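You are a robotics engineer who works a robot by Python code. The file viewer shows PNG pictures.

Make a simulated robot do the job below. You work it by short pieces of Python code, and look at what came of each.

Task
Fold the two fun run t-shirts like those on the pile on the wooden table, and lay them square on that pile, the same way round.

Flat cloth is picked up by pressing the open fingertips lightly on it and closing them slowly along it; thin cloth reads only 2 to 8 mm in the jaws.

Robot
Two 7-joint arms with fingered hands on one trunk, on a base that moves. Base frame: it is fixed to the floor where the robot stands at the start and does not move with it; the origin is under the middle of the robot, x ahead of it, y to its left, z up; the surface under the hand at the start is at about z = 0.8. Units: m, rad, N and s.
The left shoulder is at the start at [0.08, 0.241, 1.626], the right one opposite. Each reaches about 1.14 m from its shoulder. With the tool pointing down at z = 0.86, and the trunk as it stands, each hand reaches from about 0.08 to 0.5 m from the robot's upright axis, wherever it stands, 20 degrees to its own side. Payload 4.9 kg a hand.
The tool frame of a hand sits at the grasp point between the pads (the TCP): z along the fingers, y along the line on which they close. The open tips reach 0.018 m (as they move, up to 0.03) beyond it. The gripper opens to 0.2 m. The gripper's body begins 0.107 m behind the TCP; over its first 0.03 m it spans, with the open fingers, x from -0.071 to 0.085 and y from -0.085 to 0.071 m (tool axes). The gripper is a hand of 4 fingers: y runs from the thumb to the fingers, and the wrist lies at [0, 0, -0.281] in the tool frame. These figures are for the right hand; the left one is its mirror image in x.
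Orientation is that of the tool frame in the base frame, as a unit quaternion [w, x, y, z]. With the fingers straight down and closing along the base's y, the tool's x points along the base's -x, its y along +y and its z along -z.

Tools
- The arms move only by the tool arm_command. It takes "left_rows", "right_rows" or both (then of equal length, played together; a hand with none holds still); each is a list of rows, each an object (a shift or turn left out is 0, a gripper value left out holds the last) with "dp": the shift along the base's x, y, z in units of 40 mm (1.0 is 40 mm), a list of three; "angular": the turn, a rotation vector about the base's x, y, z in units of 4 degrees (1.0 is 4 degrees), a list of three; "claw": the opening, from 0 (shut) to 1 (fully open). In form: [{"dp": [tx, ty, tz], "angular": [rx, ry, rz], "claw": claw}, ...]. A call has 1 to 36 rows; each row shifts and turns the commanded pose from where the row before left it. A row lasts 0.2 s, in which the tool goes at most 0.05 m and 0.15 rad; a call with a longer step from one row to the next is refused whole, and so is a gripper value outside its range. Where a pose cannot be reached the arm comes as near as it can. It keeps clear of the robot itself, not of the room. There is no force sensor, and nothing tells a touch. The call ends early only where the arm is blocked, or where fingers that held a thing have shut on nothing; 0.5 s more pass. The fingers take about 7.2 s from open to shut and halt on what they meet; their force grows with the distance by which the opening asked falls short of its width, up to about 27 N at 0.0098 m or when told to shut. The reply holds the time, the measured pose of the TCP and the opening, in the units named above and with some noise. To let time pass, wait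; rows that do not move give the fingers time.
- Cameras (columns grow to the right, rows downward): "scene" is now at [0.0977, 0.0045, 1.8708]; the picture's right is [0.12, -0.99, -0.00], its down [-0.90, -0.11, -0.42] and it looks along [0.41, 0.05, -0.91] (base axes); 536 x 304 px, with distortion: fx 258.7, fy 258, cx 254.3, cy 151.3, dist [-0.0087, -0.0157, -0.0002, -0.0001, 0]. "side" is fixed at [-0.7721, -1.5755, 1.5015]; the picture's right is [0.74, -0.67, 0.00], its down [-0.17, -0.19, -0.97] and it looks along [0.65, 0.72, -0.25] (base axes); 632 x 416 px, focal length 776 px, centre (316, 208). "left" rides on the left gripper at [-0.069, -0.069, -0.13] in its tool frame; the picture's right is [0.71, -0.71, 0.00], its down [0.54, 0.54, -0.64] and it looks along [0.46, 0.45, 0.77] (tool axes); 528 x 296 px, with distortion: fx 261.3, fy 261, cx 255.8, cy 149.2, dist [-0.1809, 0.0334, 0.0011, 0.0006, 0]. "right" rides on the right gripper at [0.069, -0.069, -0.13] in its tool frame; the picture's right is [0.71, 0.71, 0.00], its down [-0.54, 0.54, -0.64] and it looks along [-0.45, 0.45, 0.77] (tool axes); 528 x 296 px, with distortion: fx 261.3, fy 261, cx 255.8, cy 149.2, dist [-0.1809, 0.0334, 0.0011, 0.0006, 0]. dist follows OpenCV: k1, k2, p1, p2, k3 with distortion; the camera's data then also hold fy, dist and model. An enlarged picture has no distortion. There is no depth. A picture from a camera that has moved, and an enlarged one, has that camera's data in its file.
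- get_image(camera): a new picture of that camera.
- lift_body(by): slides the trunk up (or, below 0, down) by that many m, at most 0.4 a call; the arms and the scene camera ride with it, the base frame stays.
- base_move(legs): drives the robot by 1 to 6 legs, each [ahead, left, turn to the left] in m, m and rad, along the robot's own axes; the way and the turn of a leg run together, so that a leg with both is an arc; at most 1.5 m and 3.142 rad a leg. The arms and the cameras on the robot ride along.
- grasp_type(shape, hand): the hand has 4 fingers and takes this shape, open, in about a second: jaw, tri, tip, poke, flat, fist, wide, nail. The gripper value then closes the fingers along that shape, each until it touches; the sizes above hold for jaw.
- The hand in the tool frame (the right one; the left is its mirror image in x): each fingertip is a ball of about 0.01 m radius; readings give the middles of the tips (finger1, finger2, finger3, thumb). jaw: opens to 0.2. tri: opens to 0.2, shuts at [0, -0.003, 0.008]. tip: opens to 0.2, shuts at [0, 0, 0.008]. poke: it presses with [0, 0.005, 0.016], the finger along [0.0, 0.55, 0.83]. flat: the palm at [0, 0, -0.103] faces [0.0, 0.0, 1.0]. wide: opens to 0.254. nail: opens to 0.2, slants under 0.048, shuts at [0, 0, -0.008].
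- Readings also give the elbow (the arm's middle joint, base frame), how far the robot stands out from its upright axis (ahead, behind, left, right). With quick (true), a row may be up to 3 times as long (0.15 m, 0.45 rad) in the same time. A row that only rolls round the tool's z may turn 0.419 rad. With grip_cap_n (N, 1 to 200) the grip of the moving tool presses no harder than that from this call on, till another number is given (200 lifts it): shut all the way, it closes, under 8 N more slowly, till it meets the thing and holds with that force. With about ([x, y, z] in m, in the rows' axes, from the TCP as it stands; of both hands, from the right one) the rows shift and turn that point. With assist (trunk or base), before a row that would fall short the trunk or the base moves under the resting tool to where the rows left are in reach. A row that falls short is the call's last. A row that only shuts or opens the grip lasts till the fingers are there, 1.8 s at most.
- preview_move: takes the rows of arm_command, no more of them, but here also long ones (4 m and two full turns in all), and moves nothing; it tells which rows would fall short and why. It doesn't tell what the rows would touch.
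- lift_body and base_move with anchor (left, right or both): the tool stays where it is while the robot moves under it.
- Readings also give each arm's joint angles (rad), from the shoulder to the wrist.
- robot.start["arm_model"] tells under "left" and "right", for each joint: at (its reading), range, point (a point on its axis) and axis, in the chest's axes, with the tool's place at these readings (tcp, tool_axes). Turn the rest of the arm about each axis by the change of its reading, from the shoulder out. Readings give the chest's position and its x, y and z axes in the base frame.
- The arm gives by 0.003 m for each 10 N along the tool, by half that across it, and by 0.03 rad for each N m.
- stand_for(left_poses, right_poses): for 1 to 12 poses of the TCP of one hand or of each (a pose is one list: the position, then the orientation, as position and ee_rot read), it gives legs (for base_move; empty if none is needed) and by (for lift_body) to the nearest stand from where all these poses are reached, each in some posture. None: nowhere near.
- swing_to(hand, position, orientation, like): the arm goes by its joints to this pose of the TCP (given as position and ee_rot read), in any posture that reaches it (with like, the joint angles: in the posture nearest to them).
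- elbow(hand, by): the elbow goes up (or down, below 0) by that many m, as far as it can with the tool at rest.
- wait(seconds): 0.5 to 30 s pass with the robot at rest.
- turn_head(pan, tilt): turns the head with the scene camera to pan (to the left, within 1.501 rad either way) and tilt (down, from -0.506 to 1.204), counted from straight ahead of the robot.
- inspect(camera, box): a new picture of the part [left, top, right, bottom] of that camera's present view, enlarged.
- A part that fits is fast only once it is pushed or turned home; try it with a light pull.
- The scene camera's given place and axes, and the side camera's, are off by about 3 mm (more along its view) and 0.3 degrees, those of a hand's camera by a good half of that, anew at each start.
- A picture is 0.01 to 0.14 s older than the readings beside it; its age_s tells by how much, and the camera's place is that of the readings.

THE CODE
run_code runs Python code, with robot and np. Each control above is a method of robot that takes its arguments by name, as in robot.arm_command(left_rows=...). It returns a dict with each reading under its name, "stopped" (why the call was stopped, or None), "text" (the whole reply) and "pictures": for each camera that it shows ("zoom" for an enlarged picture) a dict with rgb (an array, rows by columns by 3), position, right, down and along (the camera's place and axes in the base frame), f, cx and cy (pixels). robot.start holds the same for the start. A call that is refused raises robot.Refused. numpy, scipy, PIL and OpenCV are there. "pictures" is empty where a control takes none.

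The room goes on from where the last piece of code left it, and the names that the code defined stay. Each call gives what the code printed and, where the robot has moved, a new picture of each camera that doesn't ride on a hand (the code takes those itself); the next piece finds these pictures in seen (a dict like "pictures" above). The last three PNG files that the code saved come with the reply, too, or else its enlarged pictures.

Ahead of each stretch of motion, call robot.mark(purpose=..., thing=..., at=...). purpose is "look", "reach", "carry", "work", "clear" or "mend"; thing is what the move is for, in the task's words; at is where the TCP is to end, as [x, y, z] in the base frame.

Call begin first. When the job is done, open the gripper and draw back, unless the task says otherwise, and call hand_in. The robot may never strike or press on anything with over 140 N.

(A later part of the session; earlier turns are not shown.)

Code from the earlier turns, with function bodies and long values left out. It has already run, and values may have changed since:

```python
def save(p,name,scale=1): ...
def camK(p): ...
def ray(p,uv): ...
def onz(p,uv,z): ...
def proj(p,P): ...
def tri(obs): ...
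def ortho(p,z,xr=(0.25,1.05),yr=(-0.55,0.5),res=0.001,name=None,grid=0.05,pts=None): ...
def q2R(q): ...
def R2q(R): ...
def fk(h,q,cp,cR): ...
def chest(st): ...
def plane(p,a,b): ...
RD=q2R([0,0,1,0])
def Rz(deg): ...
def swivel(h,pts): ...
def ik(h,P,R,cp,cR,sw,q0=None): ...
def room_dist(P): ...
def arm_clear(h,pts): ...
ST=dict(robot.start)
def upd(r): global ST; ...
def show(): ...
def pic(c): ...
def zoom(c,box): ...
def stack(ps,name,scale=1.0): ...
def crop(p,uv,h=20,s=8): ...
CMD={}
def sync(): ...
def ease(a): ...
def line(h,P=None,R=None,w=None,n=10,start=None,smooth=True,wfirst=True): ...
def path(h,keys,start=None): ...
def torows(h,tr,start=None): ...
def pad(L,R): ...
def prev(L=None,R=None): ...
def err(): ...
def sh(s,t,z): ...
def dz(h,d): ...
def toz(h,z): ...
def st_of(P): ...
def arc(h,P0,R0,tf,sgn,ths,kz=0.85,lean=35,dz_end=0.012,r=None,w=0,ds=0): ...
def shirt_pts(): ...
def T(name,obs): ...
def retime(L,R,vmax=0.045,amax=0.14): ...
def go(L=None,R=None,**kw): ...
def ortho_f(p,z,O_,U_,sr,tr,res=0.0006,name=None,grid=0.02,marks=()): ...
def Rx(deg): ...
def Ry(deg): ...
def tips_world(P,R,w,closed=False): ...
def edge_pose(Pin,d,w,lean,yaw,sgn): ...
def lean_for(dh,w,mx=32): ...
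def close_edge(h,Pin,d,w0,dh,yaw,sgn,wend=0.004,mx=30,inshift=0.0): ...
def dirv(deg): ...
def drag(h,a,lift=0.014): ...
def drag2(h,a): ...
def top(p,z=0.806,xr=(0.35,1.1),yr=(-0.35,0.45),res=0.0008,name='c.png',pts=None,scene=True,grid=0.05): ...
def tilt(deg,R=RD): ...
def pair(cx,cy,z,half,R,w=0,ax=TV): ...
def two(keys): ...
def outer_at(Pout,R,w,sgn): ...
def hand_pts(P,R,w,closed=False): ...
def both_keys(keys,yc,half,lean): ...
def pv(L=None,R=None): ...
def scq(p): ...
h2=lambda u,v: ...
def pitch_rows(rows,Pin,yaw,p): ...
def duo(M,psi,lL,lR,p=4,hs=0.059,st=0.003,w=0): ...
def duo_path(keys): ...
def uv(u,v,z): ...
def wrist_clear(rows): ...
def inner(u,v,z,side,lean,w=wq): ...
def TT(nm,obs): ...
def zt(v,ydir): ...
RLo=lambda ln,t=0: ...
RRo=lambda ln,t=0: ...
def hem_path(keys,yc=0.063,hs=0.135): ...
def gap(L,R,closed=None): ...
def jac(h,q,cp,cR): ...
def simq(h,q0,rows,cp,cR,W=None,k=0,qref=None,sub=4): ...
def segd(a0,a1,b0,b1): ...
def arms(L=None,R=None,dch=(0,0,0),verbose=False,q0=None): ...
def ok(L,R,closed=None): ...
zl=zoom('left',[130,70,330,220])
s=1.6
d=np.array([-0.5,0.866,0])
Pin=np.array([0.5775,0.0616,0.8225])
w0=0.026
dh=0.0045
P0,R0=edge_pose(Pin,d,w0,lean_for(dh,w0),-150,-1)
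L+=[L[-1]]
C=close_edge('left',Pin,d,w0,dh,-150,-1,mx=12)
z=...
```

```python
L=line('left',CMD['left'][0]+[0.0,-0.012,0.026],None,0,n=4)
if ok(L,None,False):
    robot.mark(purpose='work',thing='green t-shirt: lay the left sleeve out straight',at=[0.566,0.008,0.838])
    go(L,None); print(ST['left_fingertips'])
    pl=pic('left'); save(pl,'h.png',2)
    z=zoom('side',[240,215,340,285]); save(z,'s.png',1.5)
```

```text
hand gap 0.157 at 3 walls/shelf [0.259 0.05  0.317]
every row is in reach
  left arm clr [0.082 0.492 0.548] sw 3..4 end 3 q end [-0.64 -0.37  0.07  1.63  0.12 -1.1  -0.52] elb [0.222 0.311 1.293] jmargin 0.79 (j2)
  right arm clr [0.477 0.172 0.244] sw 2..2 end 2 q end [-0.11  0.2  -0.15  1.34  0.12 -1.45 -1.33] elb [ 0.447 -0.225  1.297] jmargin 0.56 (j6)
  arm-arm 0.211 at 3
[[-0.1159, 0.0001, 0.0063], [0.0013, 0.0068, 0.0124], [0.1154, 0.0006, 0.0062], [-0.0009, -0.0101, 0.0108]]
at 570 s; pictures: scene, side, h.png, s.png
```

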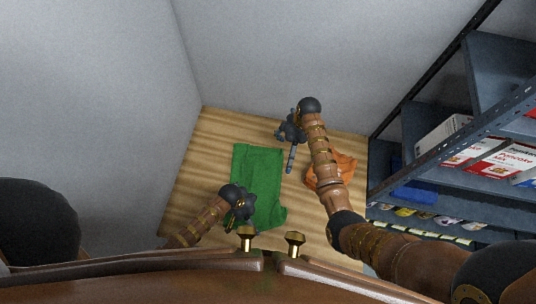

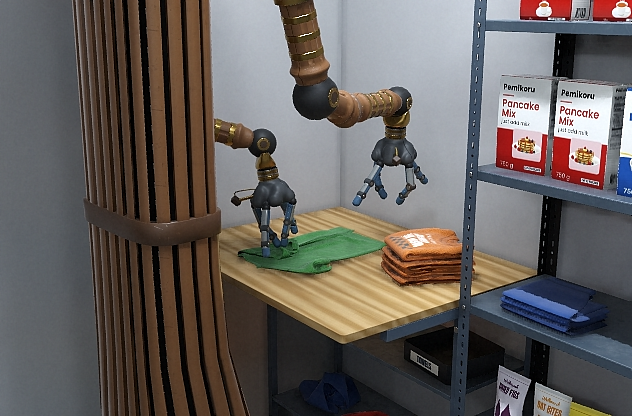

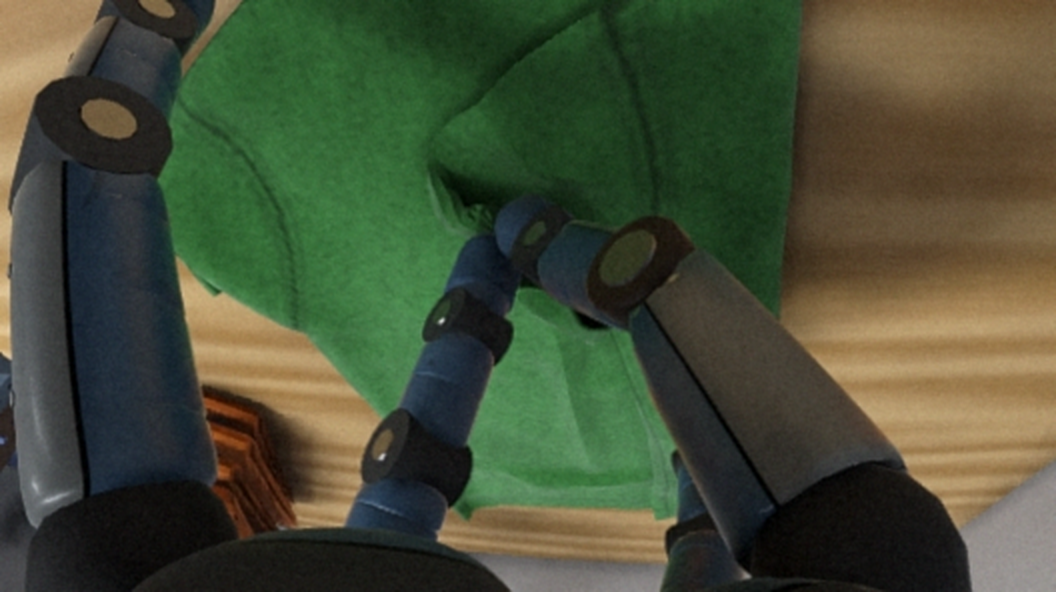

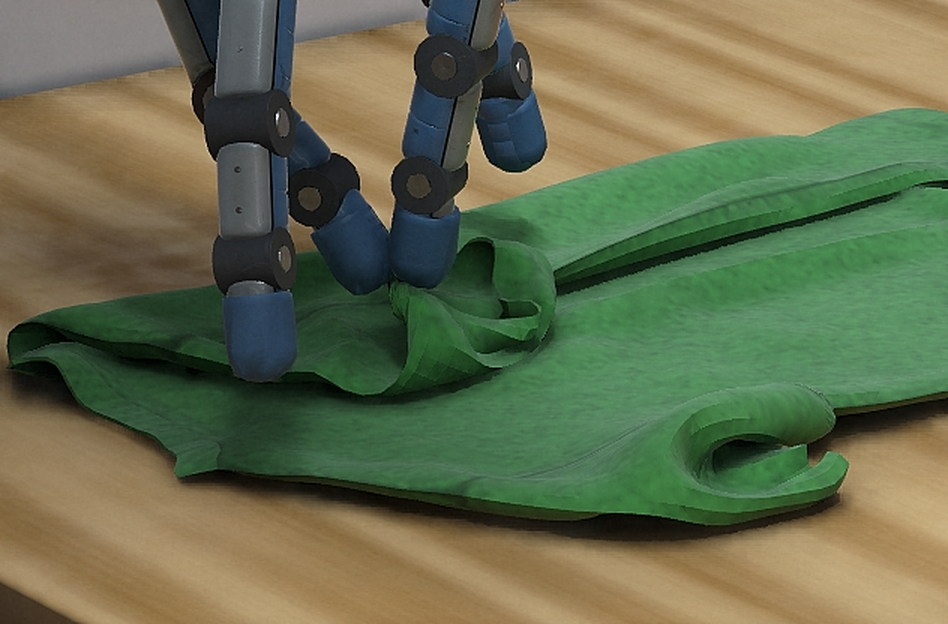

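```python
Rs=lambda ln,y=-155: Rz(y)*RD*Rx(-ln)
L=path('left',[(3,[0.570,0.028,0.857],Rs(-2),0),(7,[0.569,-0.008,0.836],Rs(-18),0)])
if ok(L,None,True):
    go(L,None); print(ST['left_fingertips']); show()
    pl=pic('left'); save(pl,'h.png',2)
    z=zoom('side',[240,215,340,285]); save(z,'s.png',1.5)
```

```text
hand gap 0.116 at 6 walls/shelf [0.298 0.079 0.317]
every row is in reach
  left arm clr [0.089 0.414 0.347] sw -1..2 end 0 q end [-0.75  0.04 -0.1   1.19 -0.08 -1.53 -0.27] elb [0.357 0.194 1.28 ] jmargin 0.48 (j6)
  right arm clr [0.477 0.172 0.244] sw 2..2 end 2 q end [-0.11  0.2  -0.15  1.34  0.12 -1.45 -1.33] elb [ 0.447 -0.225  1.297] jmargin 0.56 (j6)
  arm-arm 0.074 at 6
[[-0.1159, 0.0001, 0.0063], [0.0031, 0.007, 0.0121], [0.1151, 0.0002, 0.0065], [-0.0005, -0.0069, 0.0097]]
left [ 0.5692 -0.0098  0.8359] w 0.0 zax [-0.13  0.29 -0.95] q [-0.74  0.03 -0.11  1.21 -0.09 -1.54 -0.26] elb [0.356, 0.195, 1.28] sw 0 clr [0.139, 0.418, 0.346]
right [ 0.865  -0.0959  0.9648] w 0.0397 zax [ 0.07  0.1  -0.99] q [-0.11  0.19 -0.15  1.36  0.11 -1.45 -1.32] elb [0.443, -0.228, 1.295] sw 2 clr [0.477, 0.176, 0.244]
t 573.6 base [0.2384, -0.0029, -0.003] chest [0.2446, -0.0079, 1.7256]
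at 575 s; pictures: scene, side, h.png, s.png
```

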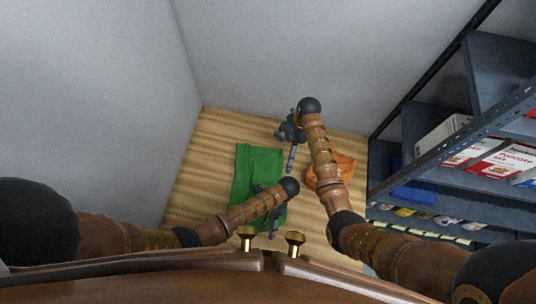

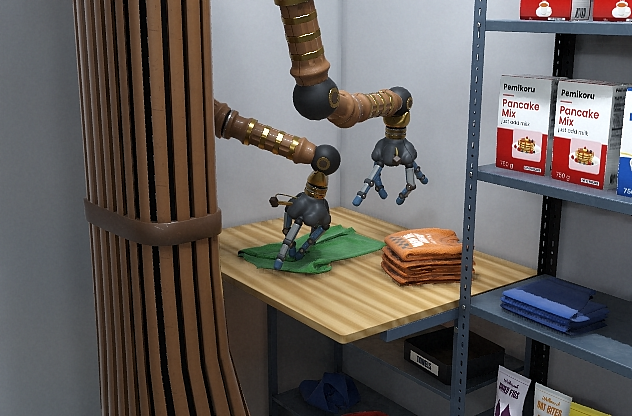

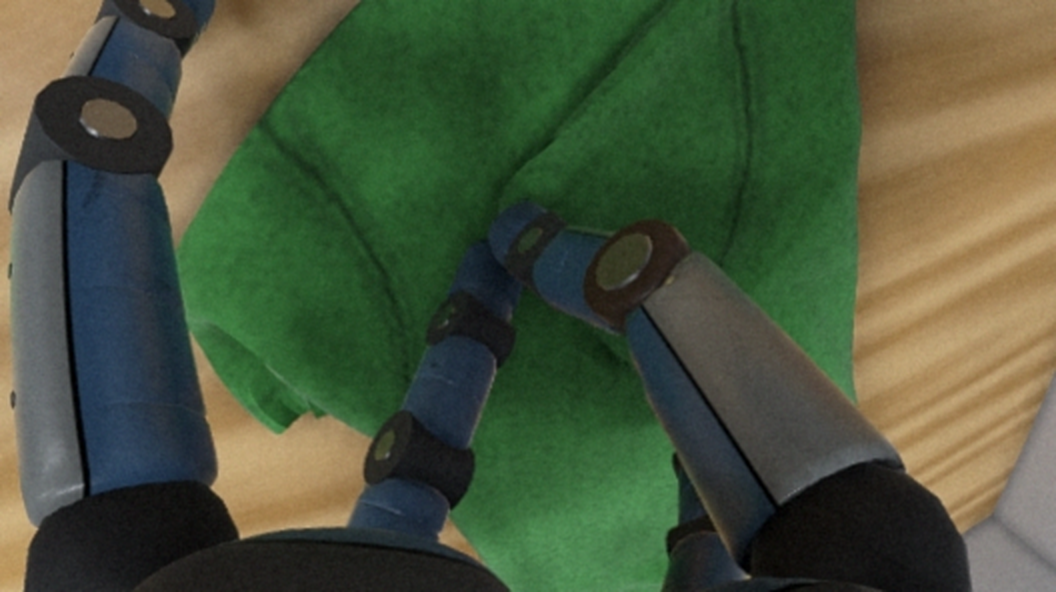

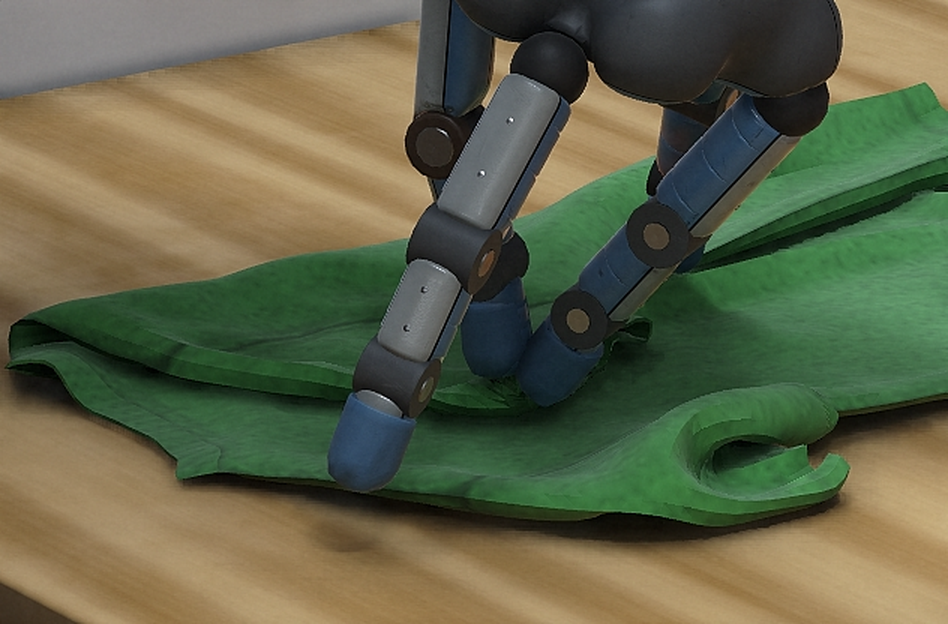

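```python
P,Rr,_=CMD['left']
L=[[P,Rr,0.024]]*4
L+=path('left',[(3,P+[0,-0.008,0.035],Rs(-10,-160),0.024),(8,[0.575,-0.045,0.925],RLo(8,0),0.024)],start=[P,Rr,0.024])
R=[CMD['right']]*5+path('right',[(7,[0.870,-0.075,0.93],RRo(4,4),0.034)])
if ok(L,R,False):
    robot.mark(purpose='reach',thing='green t-shirt: right sleeve tip and right hem corner',at=[0.59,-0.12,0.822])
    go(L,R)
    print(arms(line('left',CMD['left'][0]+[0,0,-0.04],n=2),line('right',CMD['right'][0]+[0,0,-0.04],n=2),dch=(0,0,-0.04)))
    upd(robot.lift_body(by=-0.04)); sync(); CMD['left'][2]=0.024; CMD['right'][2]=0.034; show()
    pl=pic('left'); pr=pic('right')
    stack([pl,pr],'h.png',1.3)
    z=zoom('side',[225,190,385,285]); save(z,'s.png',1.5)
    top(zoom('scene',[150,85,340,255]),0.806,xr=(0.38,0.98),yr=(-0.22,0.36),res=0.0006,name='c.png',grid=0.02)
```

```text
hand gap 0.009 at 11 walls/shelf [0.354 0.046 0.317]
every row is in reach
  left arm clr [0.117 0.414 0.347] sw -1..0 end -1 q end [-0.72 -0.22 -0.02  1.7   0.1  -1.39 -0.84] elb [0.276 0.271 1.28 ] jmargin 0.48 (j6)
  right arm clr [0.447 0.169 0.243] sw 2..3 end 3 q end [-0.15  0.25 -0.17  1.2   0.09 -1.36 -1.27] elb [ 0.465 -0.217  1.303] jmargin 0.56 (j6)
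  arm-arm 0.053 at 7
at 577 s; pictures: scene, side
```

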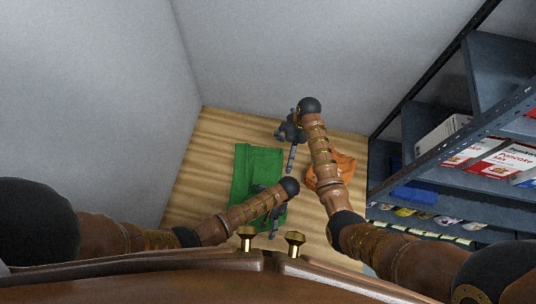

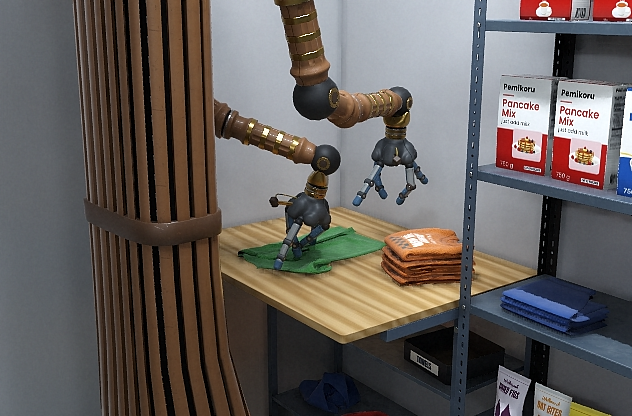

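```python
P,Rr,_=CMD['left']
L=[[P,Rr,0.024]]*4
L+=path('left',[(3,P+[0,-0.008,0.033],Rs(-8,-162),0.024),(8,[0.55,-0.03,0.922],RLo(8,0),0.024)],start=[P,Rr,0.024])
R=[CMD['right']]*5+path('right',[(7,[0.872,-0.088,0.94],RRo(4,3),0.034)])
if ok(L,R,False):
    robot.mark(purpose='reach',thing='green t-shirt: right sleeve tip and right hem corner',at=[0.59,-0.12,0.822])
    go(L,R)
    upd(robot.lift_body(by=-0.04)); sync(); CMD['left'][2]=0.024; CMD['right'][2]=0.034; show()
    pl=pic('left'); pr=pic('right')
    stack([pl,pr],'h.png',1.3)
    z=zoom('side',[225,190,385,285]); save(z,'s.png',1.5)
    top(zoom('scene',[150,85,340,255]),0.806,xr=(0.38,0.98),yr=(-0.22,0.36),res=0.0006,name='c.png',grid=0.02)
```

```text
hand gap 0.044 at 11 walls/shelf [0.354 0.043 0.317]
every row is in reach
  left arm clr [0.1   0.414 0.347] sw -1..0 end -1 q end [-0.73 -0.28 -0.03  1.74  0.1  -1.37 -0.82] elb [0.256 0.29  1.284] jmargin 0.48 (j6)
  right arm clr [0.459 0.161 0.243] sw 2..3 end 3 q end [-0.14  0.25 -0.16  1.22  0.09 -1.4  -1.29] elb [ 0.467 -0.22   1.303] jmargin 0.56 (j6)
  arm-arm 0.063 at 6
left [ 0.5504 -0.0313  0.8827] w 0.024 zax [ 0.   -0.14 -0.99] q [-0.74 -0.28 -0.03  1.75  0.09 -1.37 -0.81] elb [0.256, 0.291, 1.245] sw -1 clr [0.098, 0.483, 0.452]
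right [ 0.8714 -0.0886  0.8996] w 0.033 zax [ 0.05  0.07 -1.  ] q [-0.13  0.24 -0.16  1.23  0.1  -1.4  -1.3 ] elb [0.464, -0.222, 1.262] sw 3 clr [0.46, 0.165, 0.249]
t 584.1 base [0.2384, -0.0029, -0.003] chest [0.2434, -0.0069, 1.6861]
at 584 s; pictures: scene, side, h.png, s.png, c.png
```

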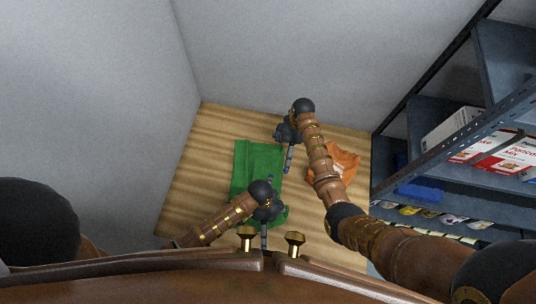

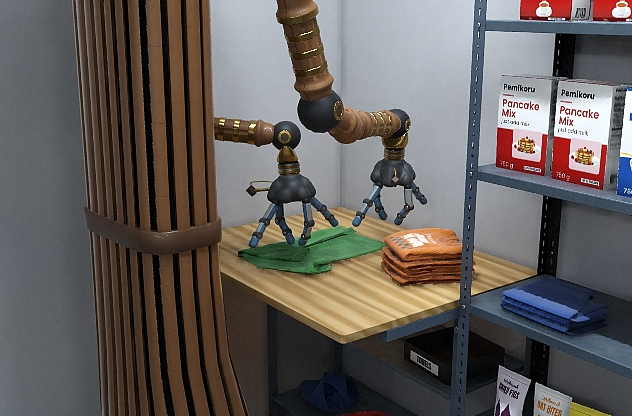

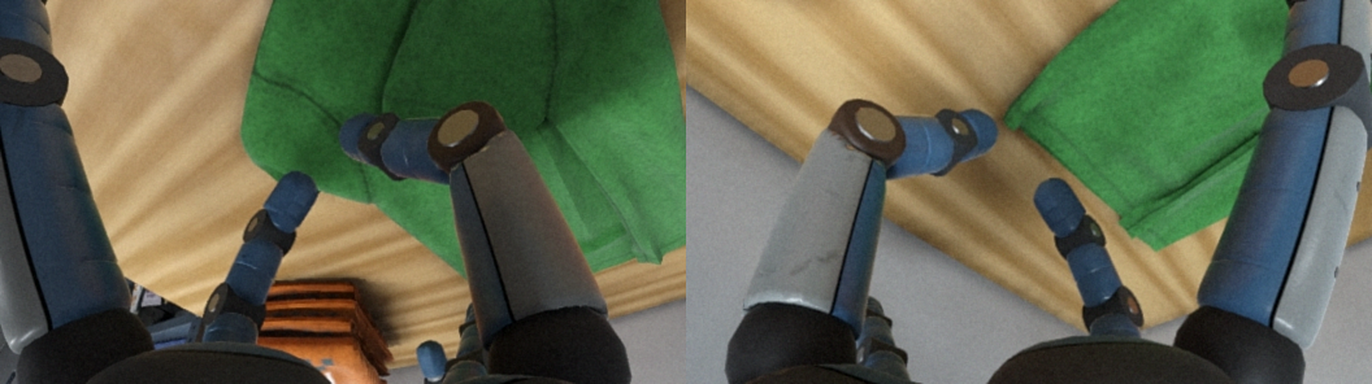

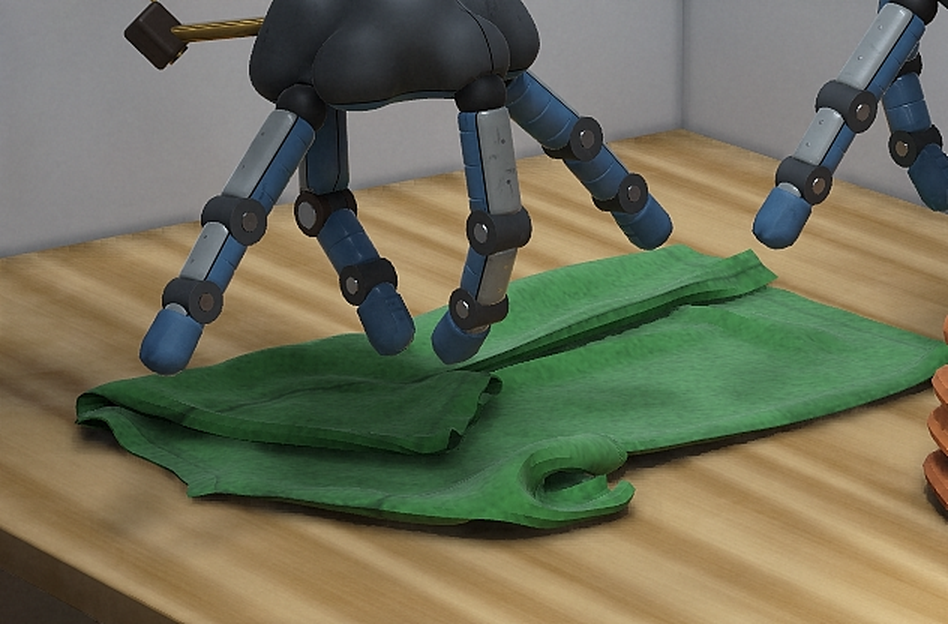

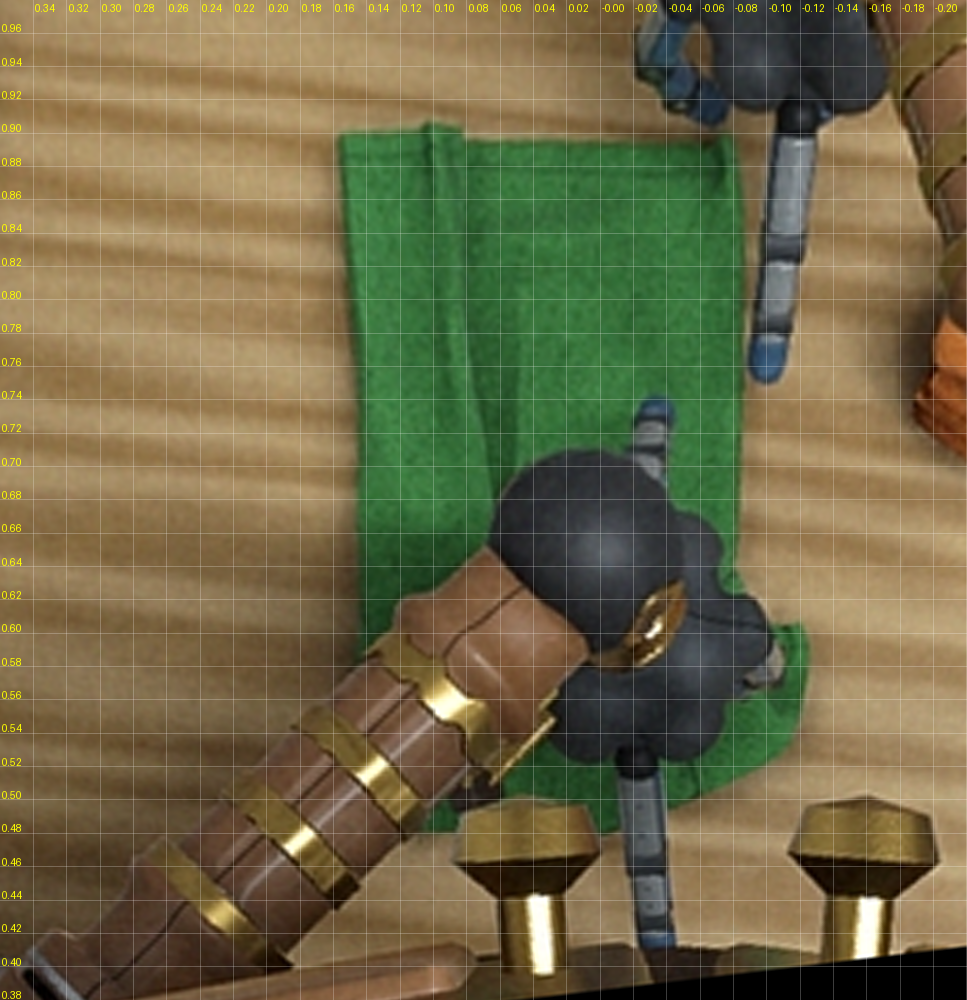

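```python
top(pr,0.806,xr=(0.78,0.94),yr=(-0.13,0.03),res=0.00025,name='a.png',scene=False,grid=0.01)
sc=zoom('scene',[262,196,302,232])
top(sc,0.812,xr=(0.49,0.66),yr=(-0.16,-0.02),res=0.0002,name='c.png',grid=0.01)
z=zoom('side',[300,252,345,282]); save(z,'s.png',1.5)
```

```text
at 584 s; pictures: a.png, c.png, s.png
```

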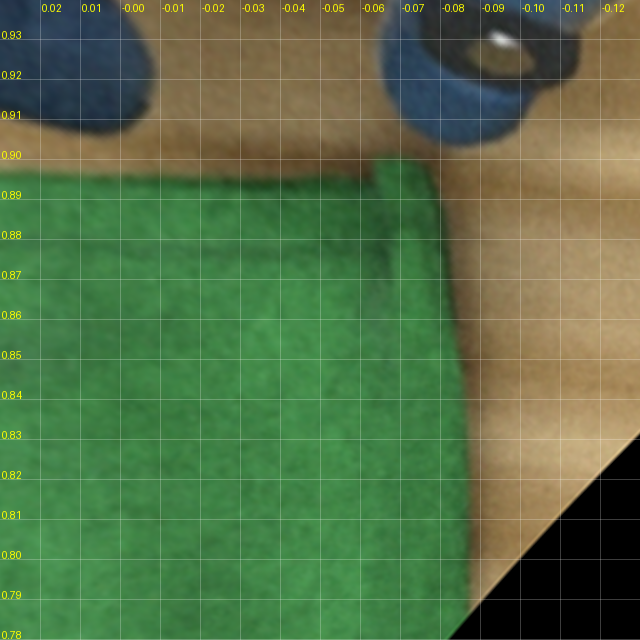

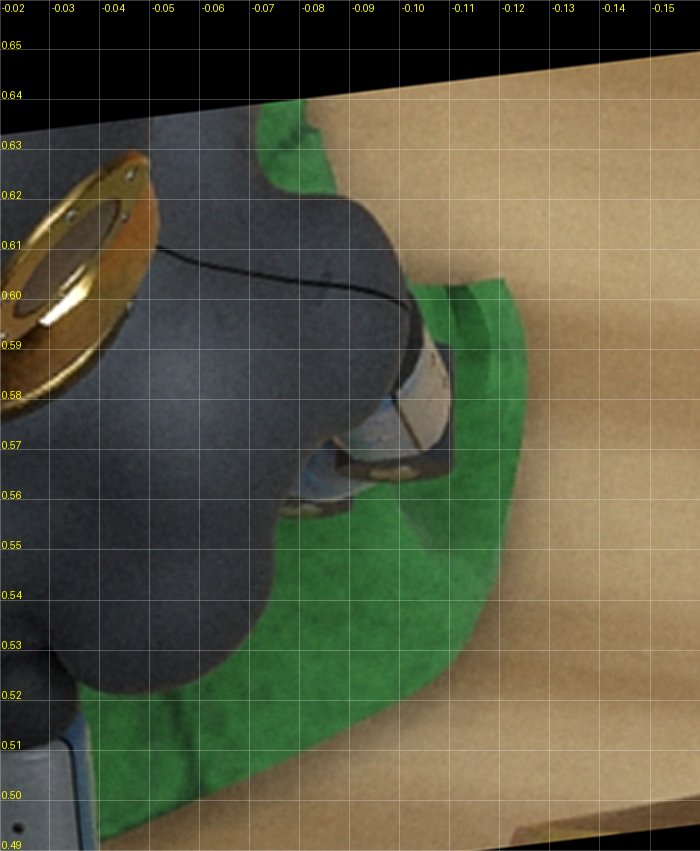

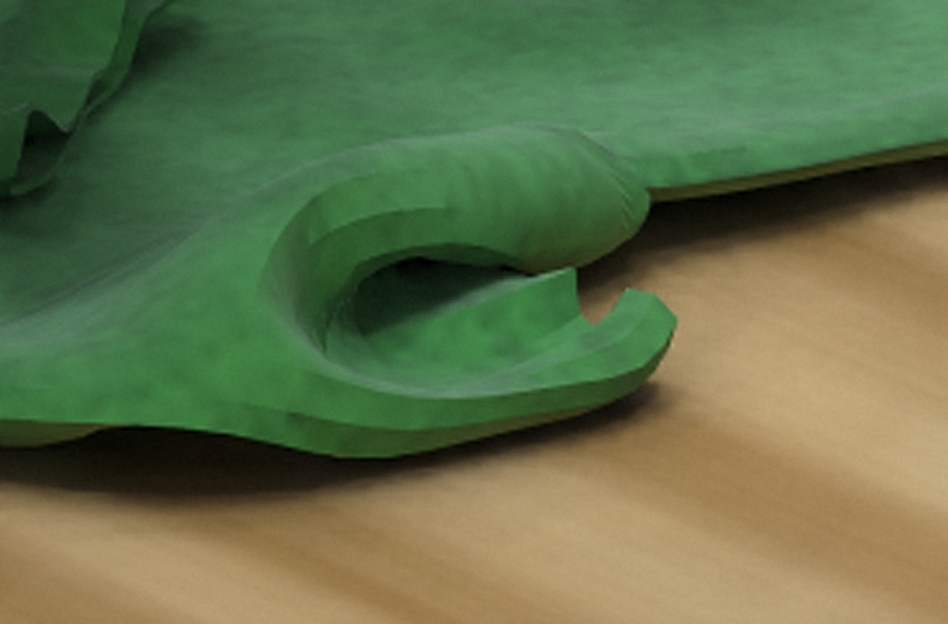

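```python
def nullwalk(h,q,sw_t,cp,cR):
    q=np.array(q,float)
    for i in range(400):
        s0=swivel(h,fk(h,q,cp,cR)[0])
        if abs(s0-sw_t)<0.7: break
        J,t,TA=jac(h,q,cp,cR); nv=np.linalg.svd(J)[2][-1]
        s1=swivel(h,fk(h,q+1e-3*nv,cp,cR)[0]); q=q+nv*0.015*np.sign((s1-s0)*(sw_t-s0))
    return q
dn=np.array([0,-1.,0])
PinL=np.array([0.587,-0.106,0.8110]); wL=0.024; dhL=0.0025
PinR=np.array([0.868,-0.048,0.8110]); wR=0.034; dhR=0.0025
PL,RL_=edge_pose(PinL,dn,wL,lean_for(dhL,wL),-180,1); PR,RR_=edge_pose(PinR,dn,wR,lean_for(dhR,wR),0,-1)
print(tips_world(PL,RL_,wL).round(4)); print(tips_world(PR,RR_,wR).round(4))
LA=path('left',[(5,[0.583,-0.128,0.862],RL_,wL),(8,PL+[0,-0.006,0.014],RL_,wL),(10,PL,RL_,wL)])
RA=path('right',[(5,PR+[0.002,0.002,0.045],RR_,wR),(10,PR,RR_,wR)])
LC=close_edge('left',PinL,dn,wL,dhL,-180,1,mx=6); RC=close_edge('right',PinR,dn,wR,dhR,0,-1,mx=6)
LC,RC,_=pad(LC,RC)
LF=path('left',[(4,[0.58,-0.098,0.872],RLo(0),0),(8,[0.572,-0.04,0.922],RLo(8),0),(12,[0.568,0.03,0.922],RLo(16),0),(16,[0.566,0.085,0.885],RLo(22),0),(19,[0.565,0.108,0.85],RLo(24),0)],start=LC[-1])
RF=path('right',[(4,[0.868,-0.05,0.845],RRo(4,1),0),(8,[0.868,-0.025,0.868],RRo(2,3),0),(12,[0.868,0.005,0.868],RRo(0,4),0),(16,[0.868,0.031,0.853],RRo(-3,4),0),(19,[0.868,0.043,0.836],RRo(-5,4),0)],start=RC[-1])
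cp,cR=chest(ST)
for s in(3,25,35,45):
    q=nullwalk('right',ST['right_joint angles'],s,cp,cR); print(s,fk('right',q,cp,cR)[0][3].round(3))
    arms(LA+LC+LF,RA+RC+RF,q0={'right':q})
gap(LA+LC,RA+RC,False); gap(LF,RF,True); print(pv(LA+LC+LF,RA+RC+RF))
```

```text
[[ 0.733  -0.1292  0.8307]
 [ 0.441  -0.1292  0.8307]
 [ 0.587  -0.1499  0.8085]
 [ 0.587  -0.106   0.811 ]]
[[ 0.722  -0.0759  0.8307]
 [ 1.014  -0.0759  0.8307]
 [ 0.868  -0.048   0.811 ]
 [ 0.868  -0.1019  0.8085]]
3 [ 0.462 -0.22   1.263]
  left arm clr [0.059 0.427 0.288] sw -1..18 end 18 q end [-0.62 -0.44  0.29  1.7   0.56 -1.18 -1.4 ] elb [0.199 0.336 1.264] jmargin 0.52 (j6)
  right arm clr [0.285 0.151 0.248] sw 3..10 end 10 q end [-0.43  0.52 -0.25  0.65  0.02 -1.15 -0.92] elb [ 0.546 -0.13   1.318] jmargin 0.61 (j6)
  arm-arm -0.019 at 4
25 [ 0.493 -0.292  1.276]
  left arm clr [0.059 0.427 0.288] sw -1..18 end 18 q end [-0.62 -0.44  0.29  1.7   0.56 -1.18 -1.4 ] elb [0.199 0.336 1.264] jmargin 0.52 (j6)
  right arm clr [0.285 0.151 0.182] sw 26..41 end 41 q end [-0.18  0.61 -0.98  0.65  0.45 -1.11 -0.73] elb [ 0.583 -0.163  1.335] jmargin 0.62 (j4)
  arm-arm 0.017 at 4
35 [ 0.513 -0.322  1.29 ]
  left arm clr [0.059 0.427 0.288] sw -1..18 end 18 q end [-0.62 -0.44  0.29  1.7   0.56 -1.18 -1.4 ] elb [0.199 0.336 1.264] jmargin 0.52 (j6)
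  right arm clr [0.285 0.151 0.154] sw 36..50 end 50 q end [-0.14  0.65 -1.16  0.65  0.57 -1.09 -0.68] elb [ 0.594 -0.169  1.342] jmargin 0.62 (j4)
  arm-arm 0.034 at 4
45 [ 0.535 -0.345  1.307]
  left arm clr [0.059 0.427 0.288] sw -1..18 end 18 q end [-0.62 -0.44  0.29  1.7   0.56 -1.18 -1.4 ] elb [0.199 0.336 1.264] jmargin 0.52 (j6)
  right arm clr [0.285 0.151 0.125] sw 45..56 end 56 q end [-0.12  0.69 -1.29  0.65  0.66 -1.06 -0.65] elb [ 0.603 -0.171  1.349] jmargin 0.62 (j4)
  arm-arm 0.047 at 5
hand gap -0.010 at 2 walls/shelf [0.387 0.043 0.281]
hand gap 0.053 at 0 walls/shelf [0.211 0.079 0.294]
left hand would fall short: row 4, 5 (row 4: the arm would meet the other arm; short by 0.004 m and 0.0 rad; another posture of the arm reaches the last pose; with assist
at 584 s; pictures: scene, side
```

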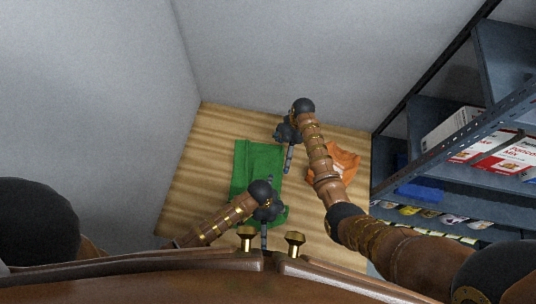

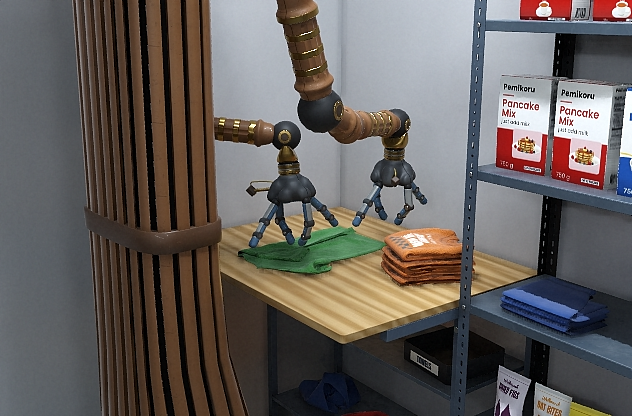

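```python
LA=path('left',[(3,[0.545,-0.085,0.864],RLo(2),wL),(6,[0.570,-0.132,0.850],RL_,wL),(9,PL+[0,-0.006,0.014],RL_,wL),(11,PL,RL_,wL)])
RA=path('right',[(3,[0.878,-0.078,0.905],None,wR),(6,PR+[0.006,0.006,0.06],RR_,wR),(11,PR,RR_,wR)])
gap(LA+LC,RA+RC,False)
q=nullwalk('right',ST['right_joint angles'],38,cp,cR)
if gap(LA+LC,RA+RC,False) and arms(LA+LC+LF,RA+RC+RF,q0={'right':q}):
    robot.mark(purpose='reach',thing='green t-shirt: right sleeve tip and right hem corner',at=list(np.round(PL,3)))
    upd(robot.elbow(hand='right',by=0.036)); sync(); CMD['left'][2]=wL; CMD['right'][2]=wR; show()
    if ok(LA+LC,RA+RC,False):
        go(LA+[LA[-1]]+LC,RA+[RA[-1]]+RC); show(); print(ST['left_fingertips'],ST['right_fingertips'])
        pl=pic('left'); pr=pic('right')
        stack([pl,pr],'h.png',1.3)
        z=zoom('side',[245,200,405,290]); save(z,'s.png',1.5)
```

```text
hand gap 0.026 at 1 walls/shelf [0.389 0.038 0.281]
hand gap 0.026 at 1 walls/shelf [0.389 0.038 0.281]
  left arm clr [0.062 0.427 0.288] sw -2..18 end 18 q end [-0.6  -0.44  0.29  1.7   0.56 -1.18 -1.41] elb [0.198 0.334 1.264] jmargin 0.52 (j6)
  right arm clr [0.285 0.147 0.142] sw 38..52 end 52 q end [-0.14  0.66 -1.19  0.65  0.59 -1.08 -0.67] elb [ 0.597 -0.17   1.344] jmargin 0.62 (j4)
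  arm-arm 0.042 at 22
left [ 0.5509 -0.0317  0.8817] w 0.024 zax [ 0.   -0.13 -0.99] q [-0.74 -0.28 -0.03  1.75  0.09 -1.37 -0.81] elb [0.257, 0.291, 1.245] sw -1 clr [0.098, 0.482, 0.451]
right [ 0.8727 -0.0889  0.8994] w 0.033 zax [ 0.05  0.07 -1.  ] q [ 0.56  0.48 -1.33  1.24  0.5  -1.3  -0.94] elb [0.523, -0.33, 1.294] sw 38 clr [0.458, 0.166, 0.148]
t 586.6 base [0.2384, -0.0029, -0.003] chest [0.2443, -0.0076, 1.6855]
hand gap 0.026 at 1 walls/shelf [0.389 0.038 0.281]
every row is in reach
  left arm clr [0.107 0.427 0.288] sw -2..1 end 1 q end [-0.81  0.09 -0.16  1.22 -0.04 -1.4  -0.58] elb [0.368 0.173 1.244] jmargin 0.56 (j6)
  right arm clr [0.432 0.147 0.141] sw 38..46 end 45 q end [ 0.27  0.55 -1.22  0.82  0.68 -1.05 -1.01] elb [ 0.565 -0.274  1.312] jmargin 0.72 (j6)
  arm-arm 0.045 at 8
left [ 0.5872 -0.1208  0.8216] w 0.0 zax [-0.    0.09 -1.  ] q [-0.8   0.07 -0.18  1.25 -0.04 -1.4  -0.59] elb [0.366, 0.176, 1.243] sw 1 clr [0.14, 0.431, 0.294]
right [ 0.8685 -0.0624  0.8213] w 0.0 zax [-0.    0.11 -0.99] q [ 0.29  0.54 -1.23  0.86  0.67 -1.07 -1.  ] elb [0.562, -0.281, 1.31] sw 44 clr [0.442, 0.156, 0.163]
t 591.3 base [0.2383, -0.003, -0.003] chest [0.2428, -0.0085, 1.686]
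[[-0.1298, -0.0008, -0.0018], [-0.0013, 0.0042, 0.0111], [0.1299, 0.0003, -0.002], [0.0005, -0.0077, 0.0118]] [[0.1307, -0.0005, -0.0022], [-0.0003, 0.0092, 0.0103], [-0.1329, -0.0002, -0.002], [0.0004, -0.0095, 0.0095]]
at 592 s; pictures: scene, side, h.png, s.png
```

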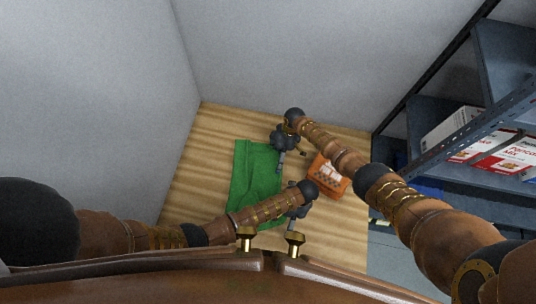

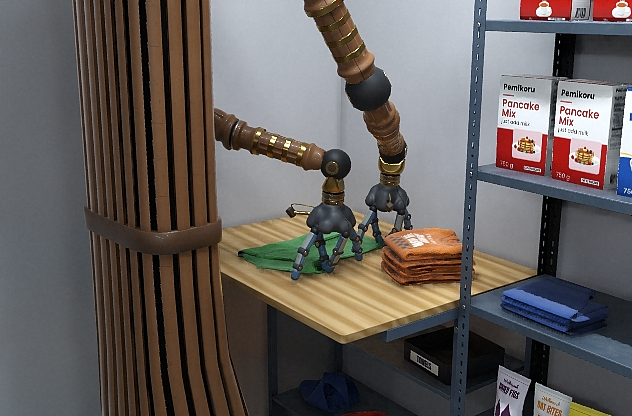

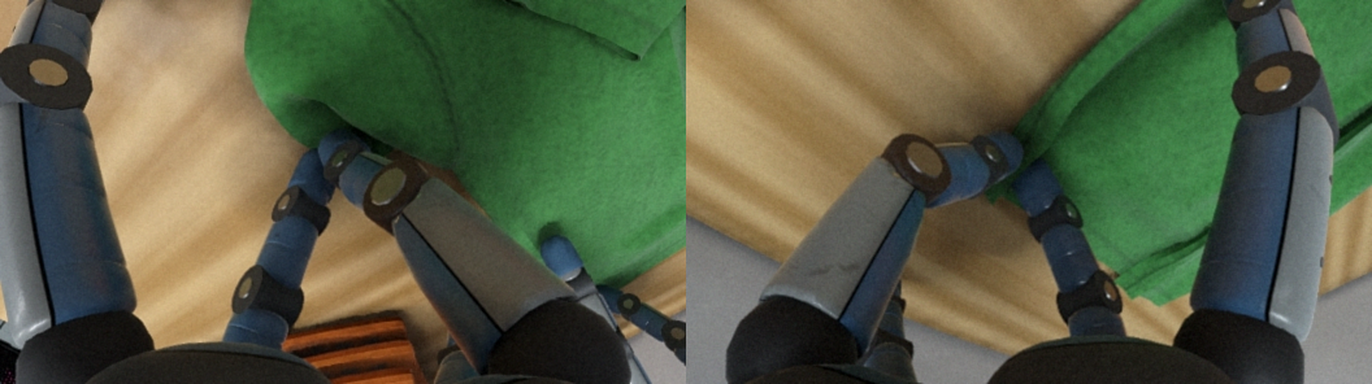

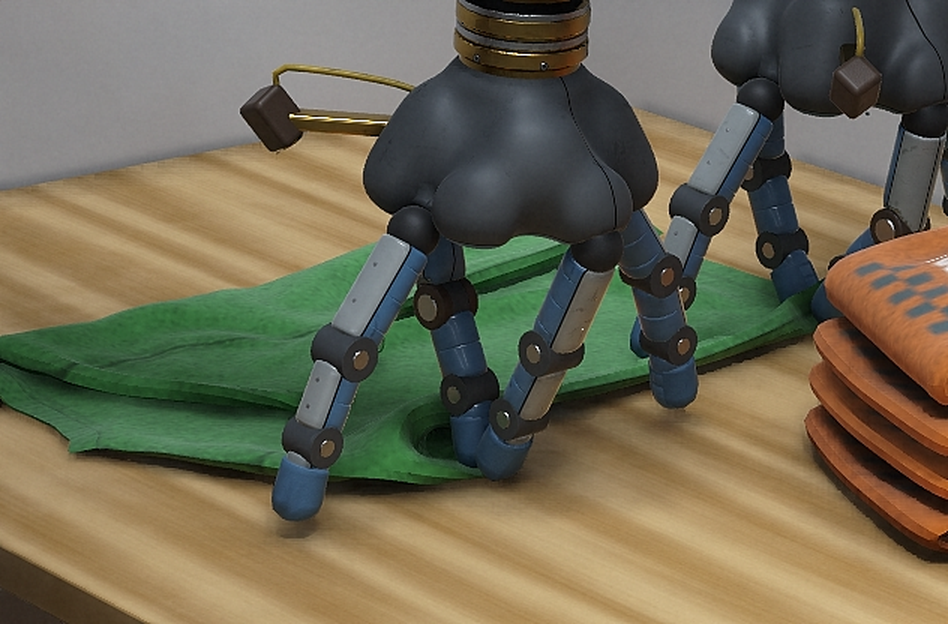

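```python
L=line('left',[0.583,-0.112,0.852],RLo(-2),0,n=4); R=line('right',[0.868,-0.057,0.836],RRo(5,0),0,n=4)
if ok(L,R,True):
    robot.mark(purpose='work',thing='green t-shirt: fold the right side in',at=[0.565,0.108,0.85])
    go(L,R); print(ST['left_fingertips'],ST['right_fingertips'])
    pl=pic('left'); pr=pic('right')
    stack([pl,pr],'h.png',1.3)
    z=zoom('side',[245,200,405,290]); save(z,'s.png',1.5)
```

```text
hand gap 0.053 at 0 walls/shelf [0.399 0.079 0.293]
every row is in reach
  left arm clr [0.14  0.428 0.295] sw 0..1 end 0 q end [-0.78  0.   -0.15  1.4  -0.02 -1.44 -0.64] elb [0.344 0.2   1.239] jmargin 0.57 (j6)
  right arm clr [0.432 0.152 0.161] sw 44..45 end 44 q end [ 0.29  0.55 -1.24  0.89  0.65 -1.11 -0.96] elb [ 0.562 -0.281  1.313] jmargin 0.79 (j4)
  arm-arm 0.044 at 3
[[-0.1286, -0.0003, 0.0], [0.0004, 0.0079, 0.0096], [0.1284, -0.0002, 0.0006], [-0.0001, -0.0091, 0.0106]] [[0.1158, 0.0006, 0.0059], [-0.0003, 0.0092, 0.0103], [-0.1162, -0.0001, 0.0055], [0.0004, -0.0095, 0.0095]]
at 597 s; pictures: scene, side, h.png, s.png
```

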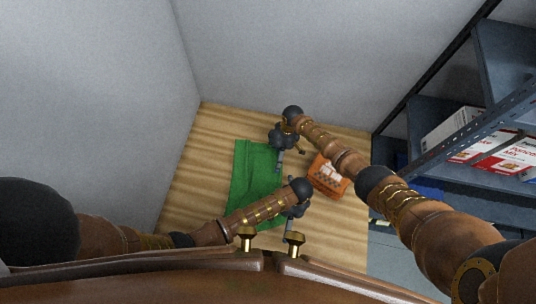

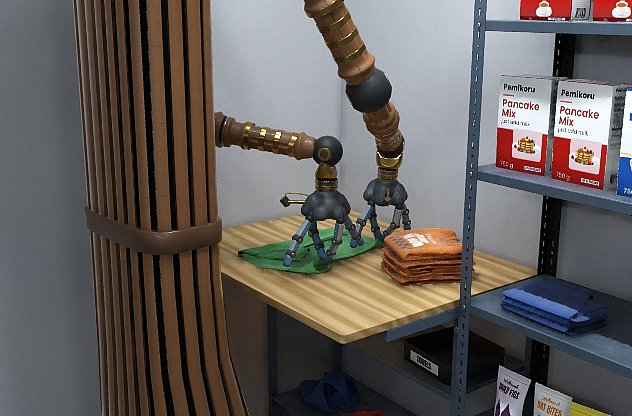

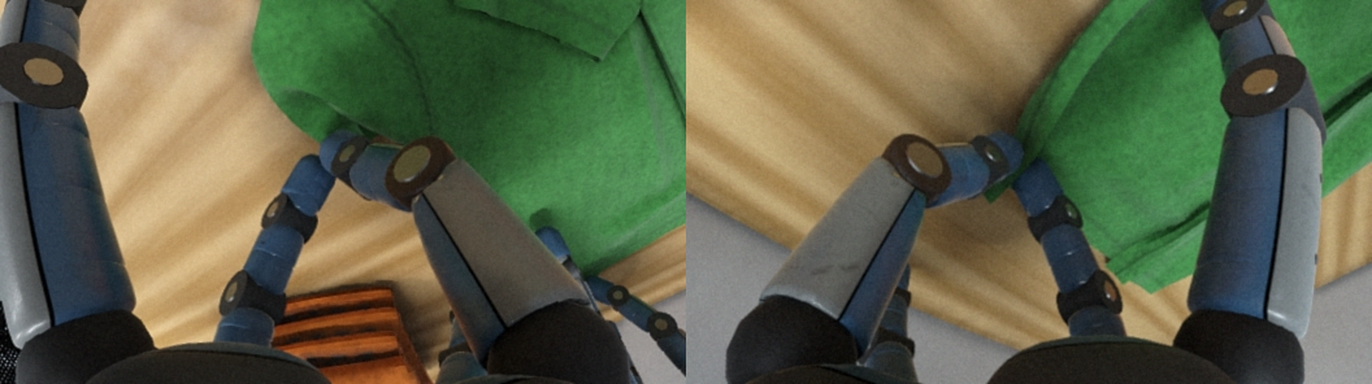

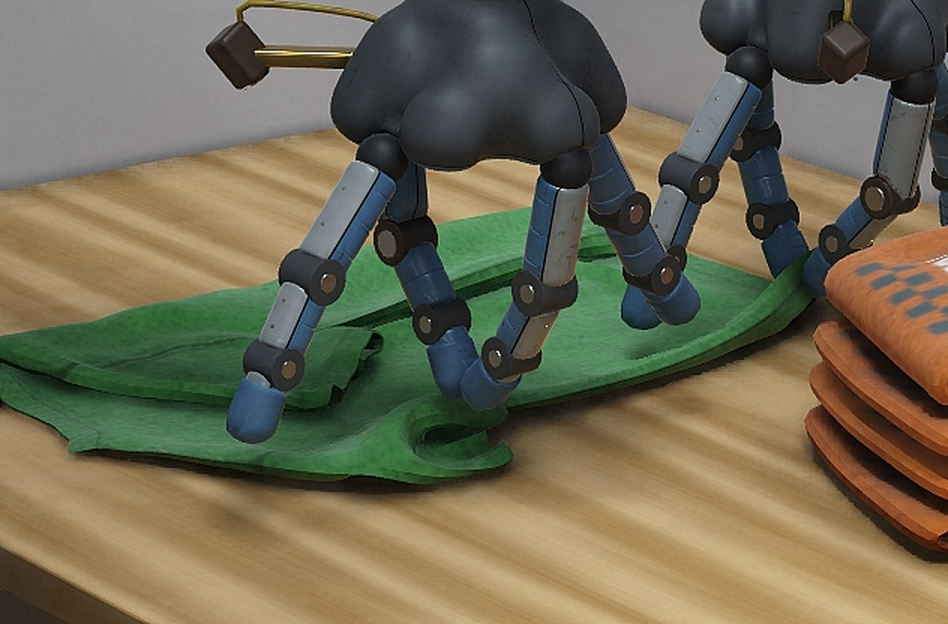

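```python
wL=0.034
Rt=Rz(-115)*RD*Rx(3)
L=path('left',[(10,[0.585,-0.112,0.862],Rt,wL)])
if ok(L,None,None):
    robot.mark(purpose='mend',thing='green t-shirt: pinch the right sleeve tip again',at=[0.585,-0.112,0.82])
    go(L,None); show()
    pl=pic('left'); save(pl,'h.png',2)
    top(pl,0.812,xr=(0.50,0.66),yr=(-0.17,-0.04),res=0.0002,name='a.png',scene=False,grid=0.01)
    z=zoom('side',[295,245,350,282]); save(z,'s.png',1.5)
```

```text
hand gap 0.021 at 2 walls/shelf [0.389 0.08  0.266]
every row is in reach
  left arm clr [0.139 0.418 0.315] sw 0..0 end 0 q end [-0.77  0.01 -0.14  1.42  0.03 -1.48  0.46] elb [0.349 0.199 1.239] jmargin 0.53 (j6)
  right arm clr [0.432 0.153 0.16 ] sw 44..44 end 44 q end [ 0.3   0.54 -1.24  0.91  0.64 -1.11 -0.96] elb [ 0.562 -0.282  1.311] jmargin 0.87 (j4)
  arm-arm 0.029 at 9
left [ 0.5845 -0.112   0.8625] w 0.0346 zax [-0.04  0.02 -1.  ] q [-0.75  0.   -0.16  1.44  0.02 -1.48  0.47] elb [0.346, 0.201, 1.239] sw 0 clr [0.139, 0.424, 0.319]
right [ 0.8674 -0.0565  0.8358] w 0.0 zax [-0.   0.1 -1. ] q [ 0.32  0.53 -1.24  0.93  0.63 -1.12 -0.96] elb [0.557, -0.287, 1.307] sw 43 clr [0.432, 0.157, 0.16]
t 602.3 base [0.2384, -0.0029, -0.003] chest [0.2449, -0.0078, 1.686]
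at 604 s; pictures: scene, side, h.png, a.png, s.png
```

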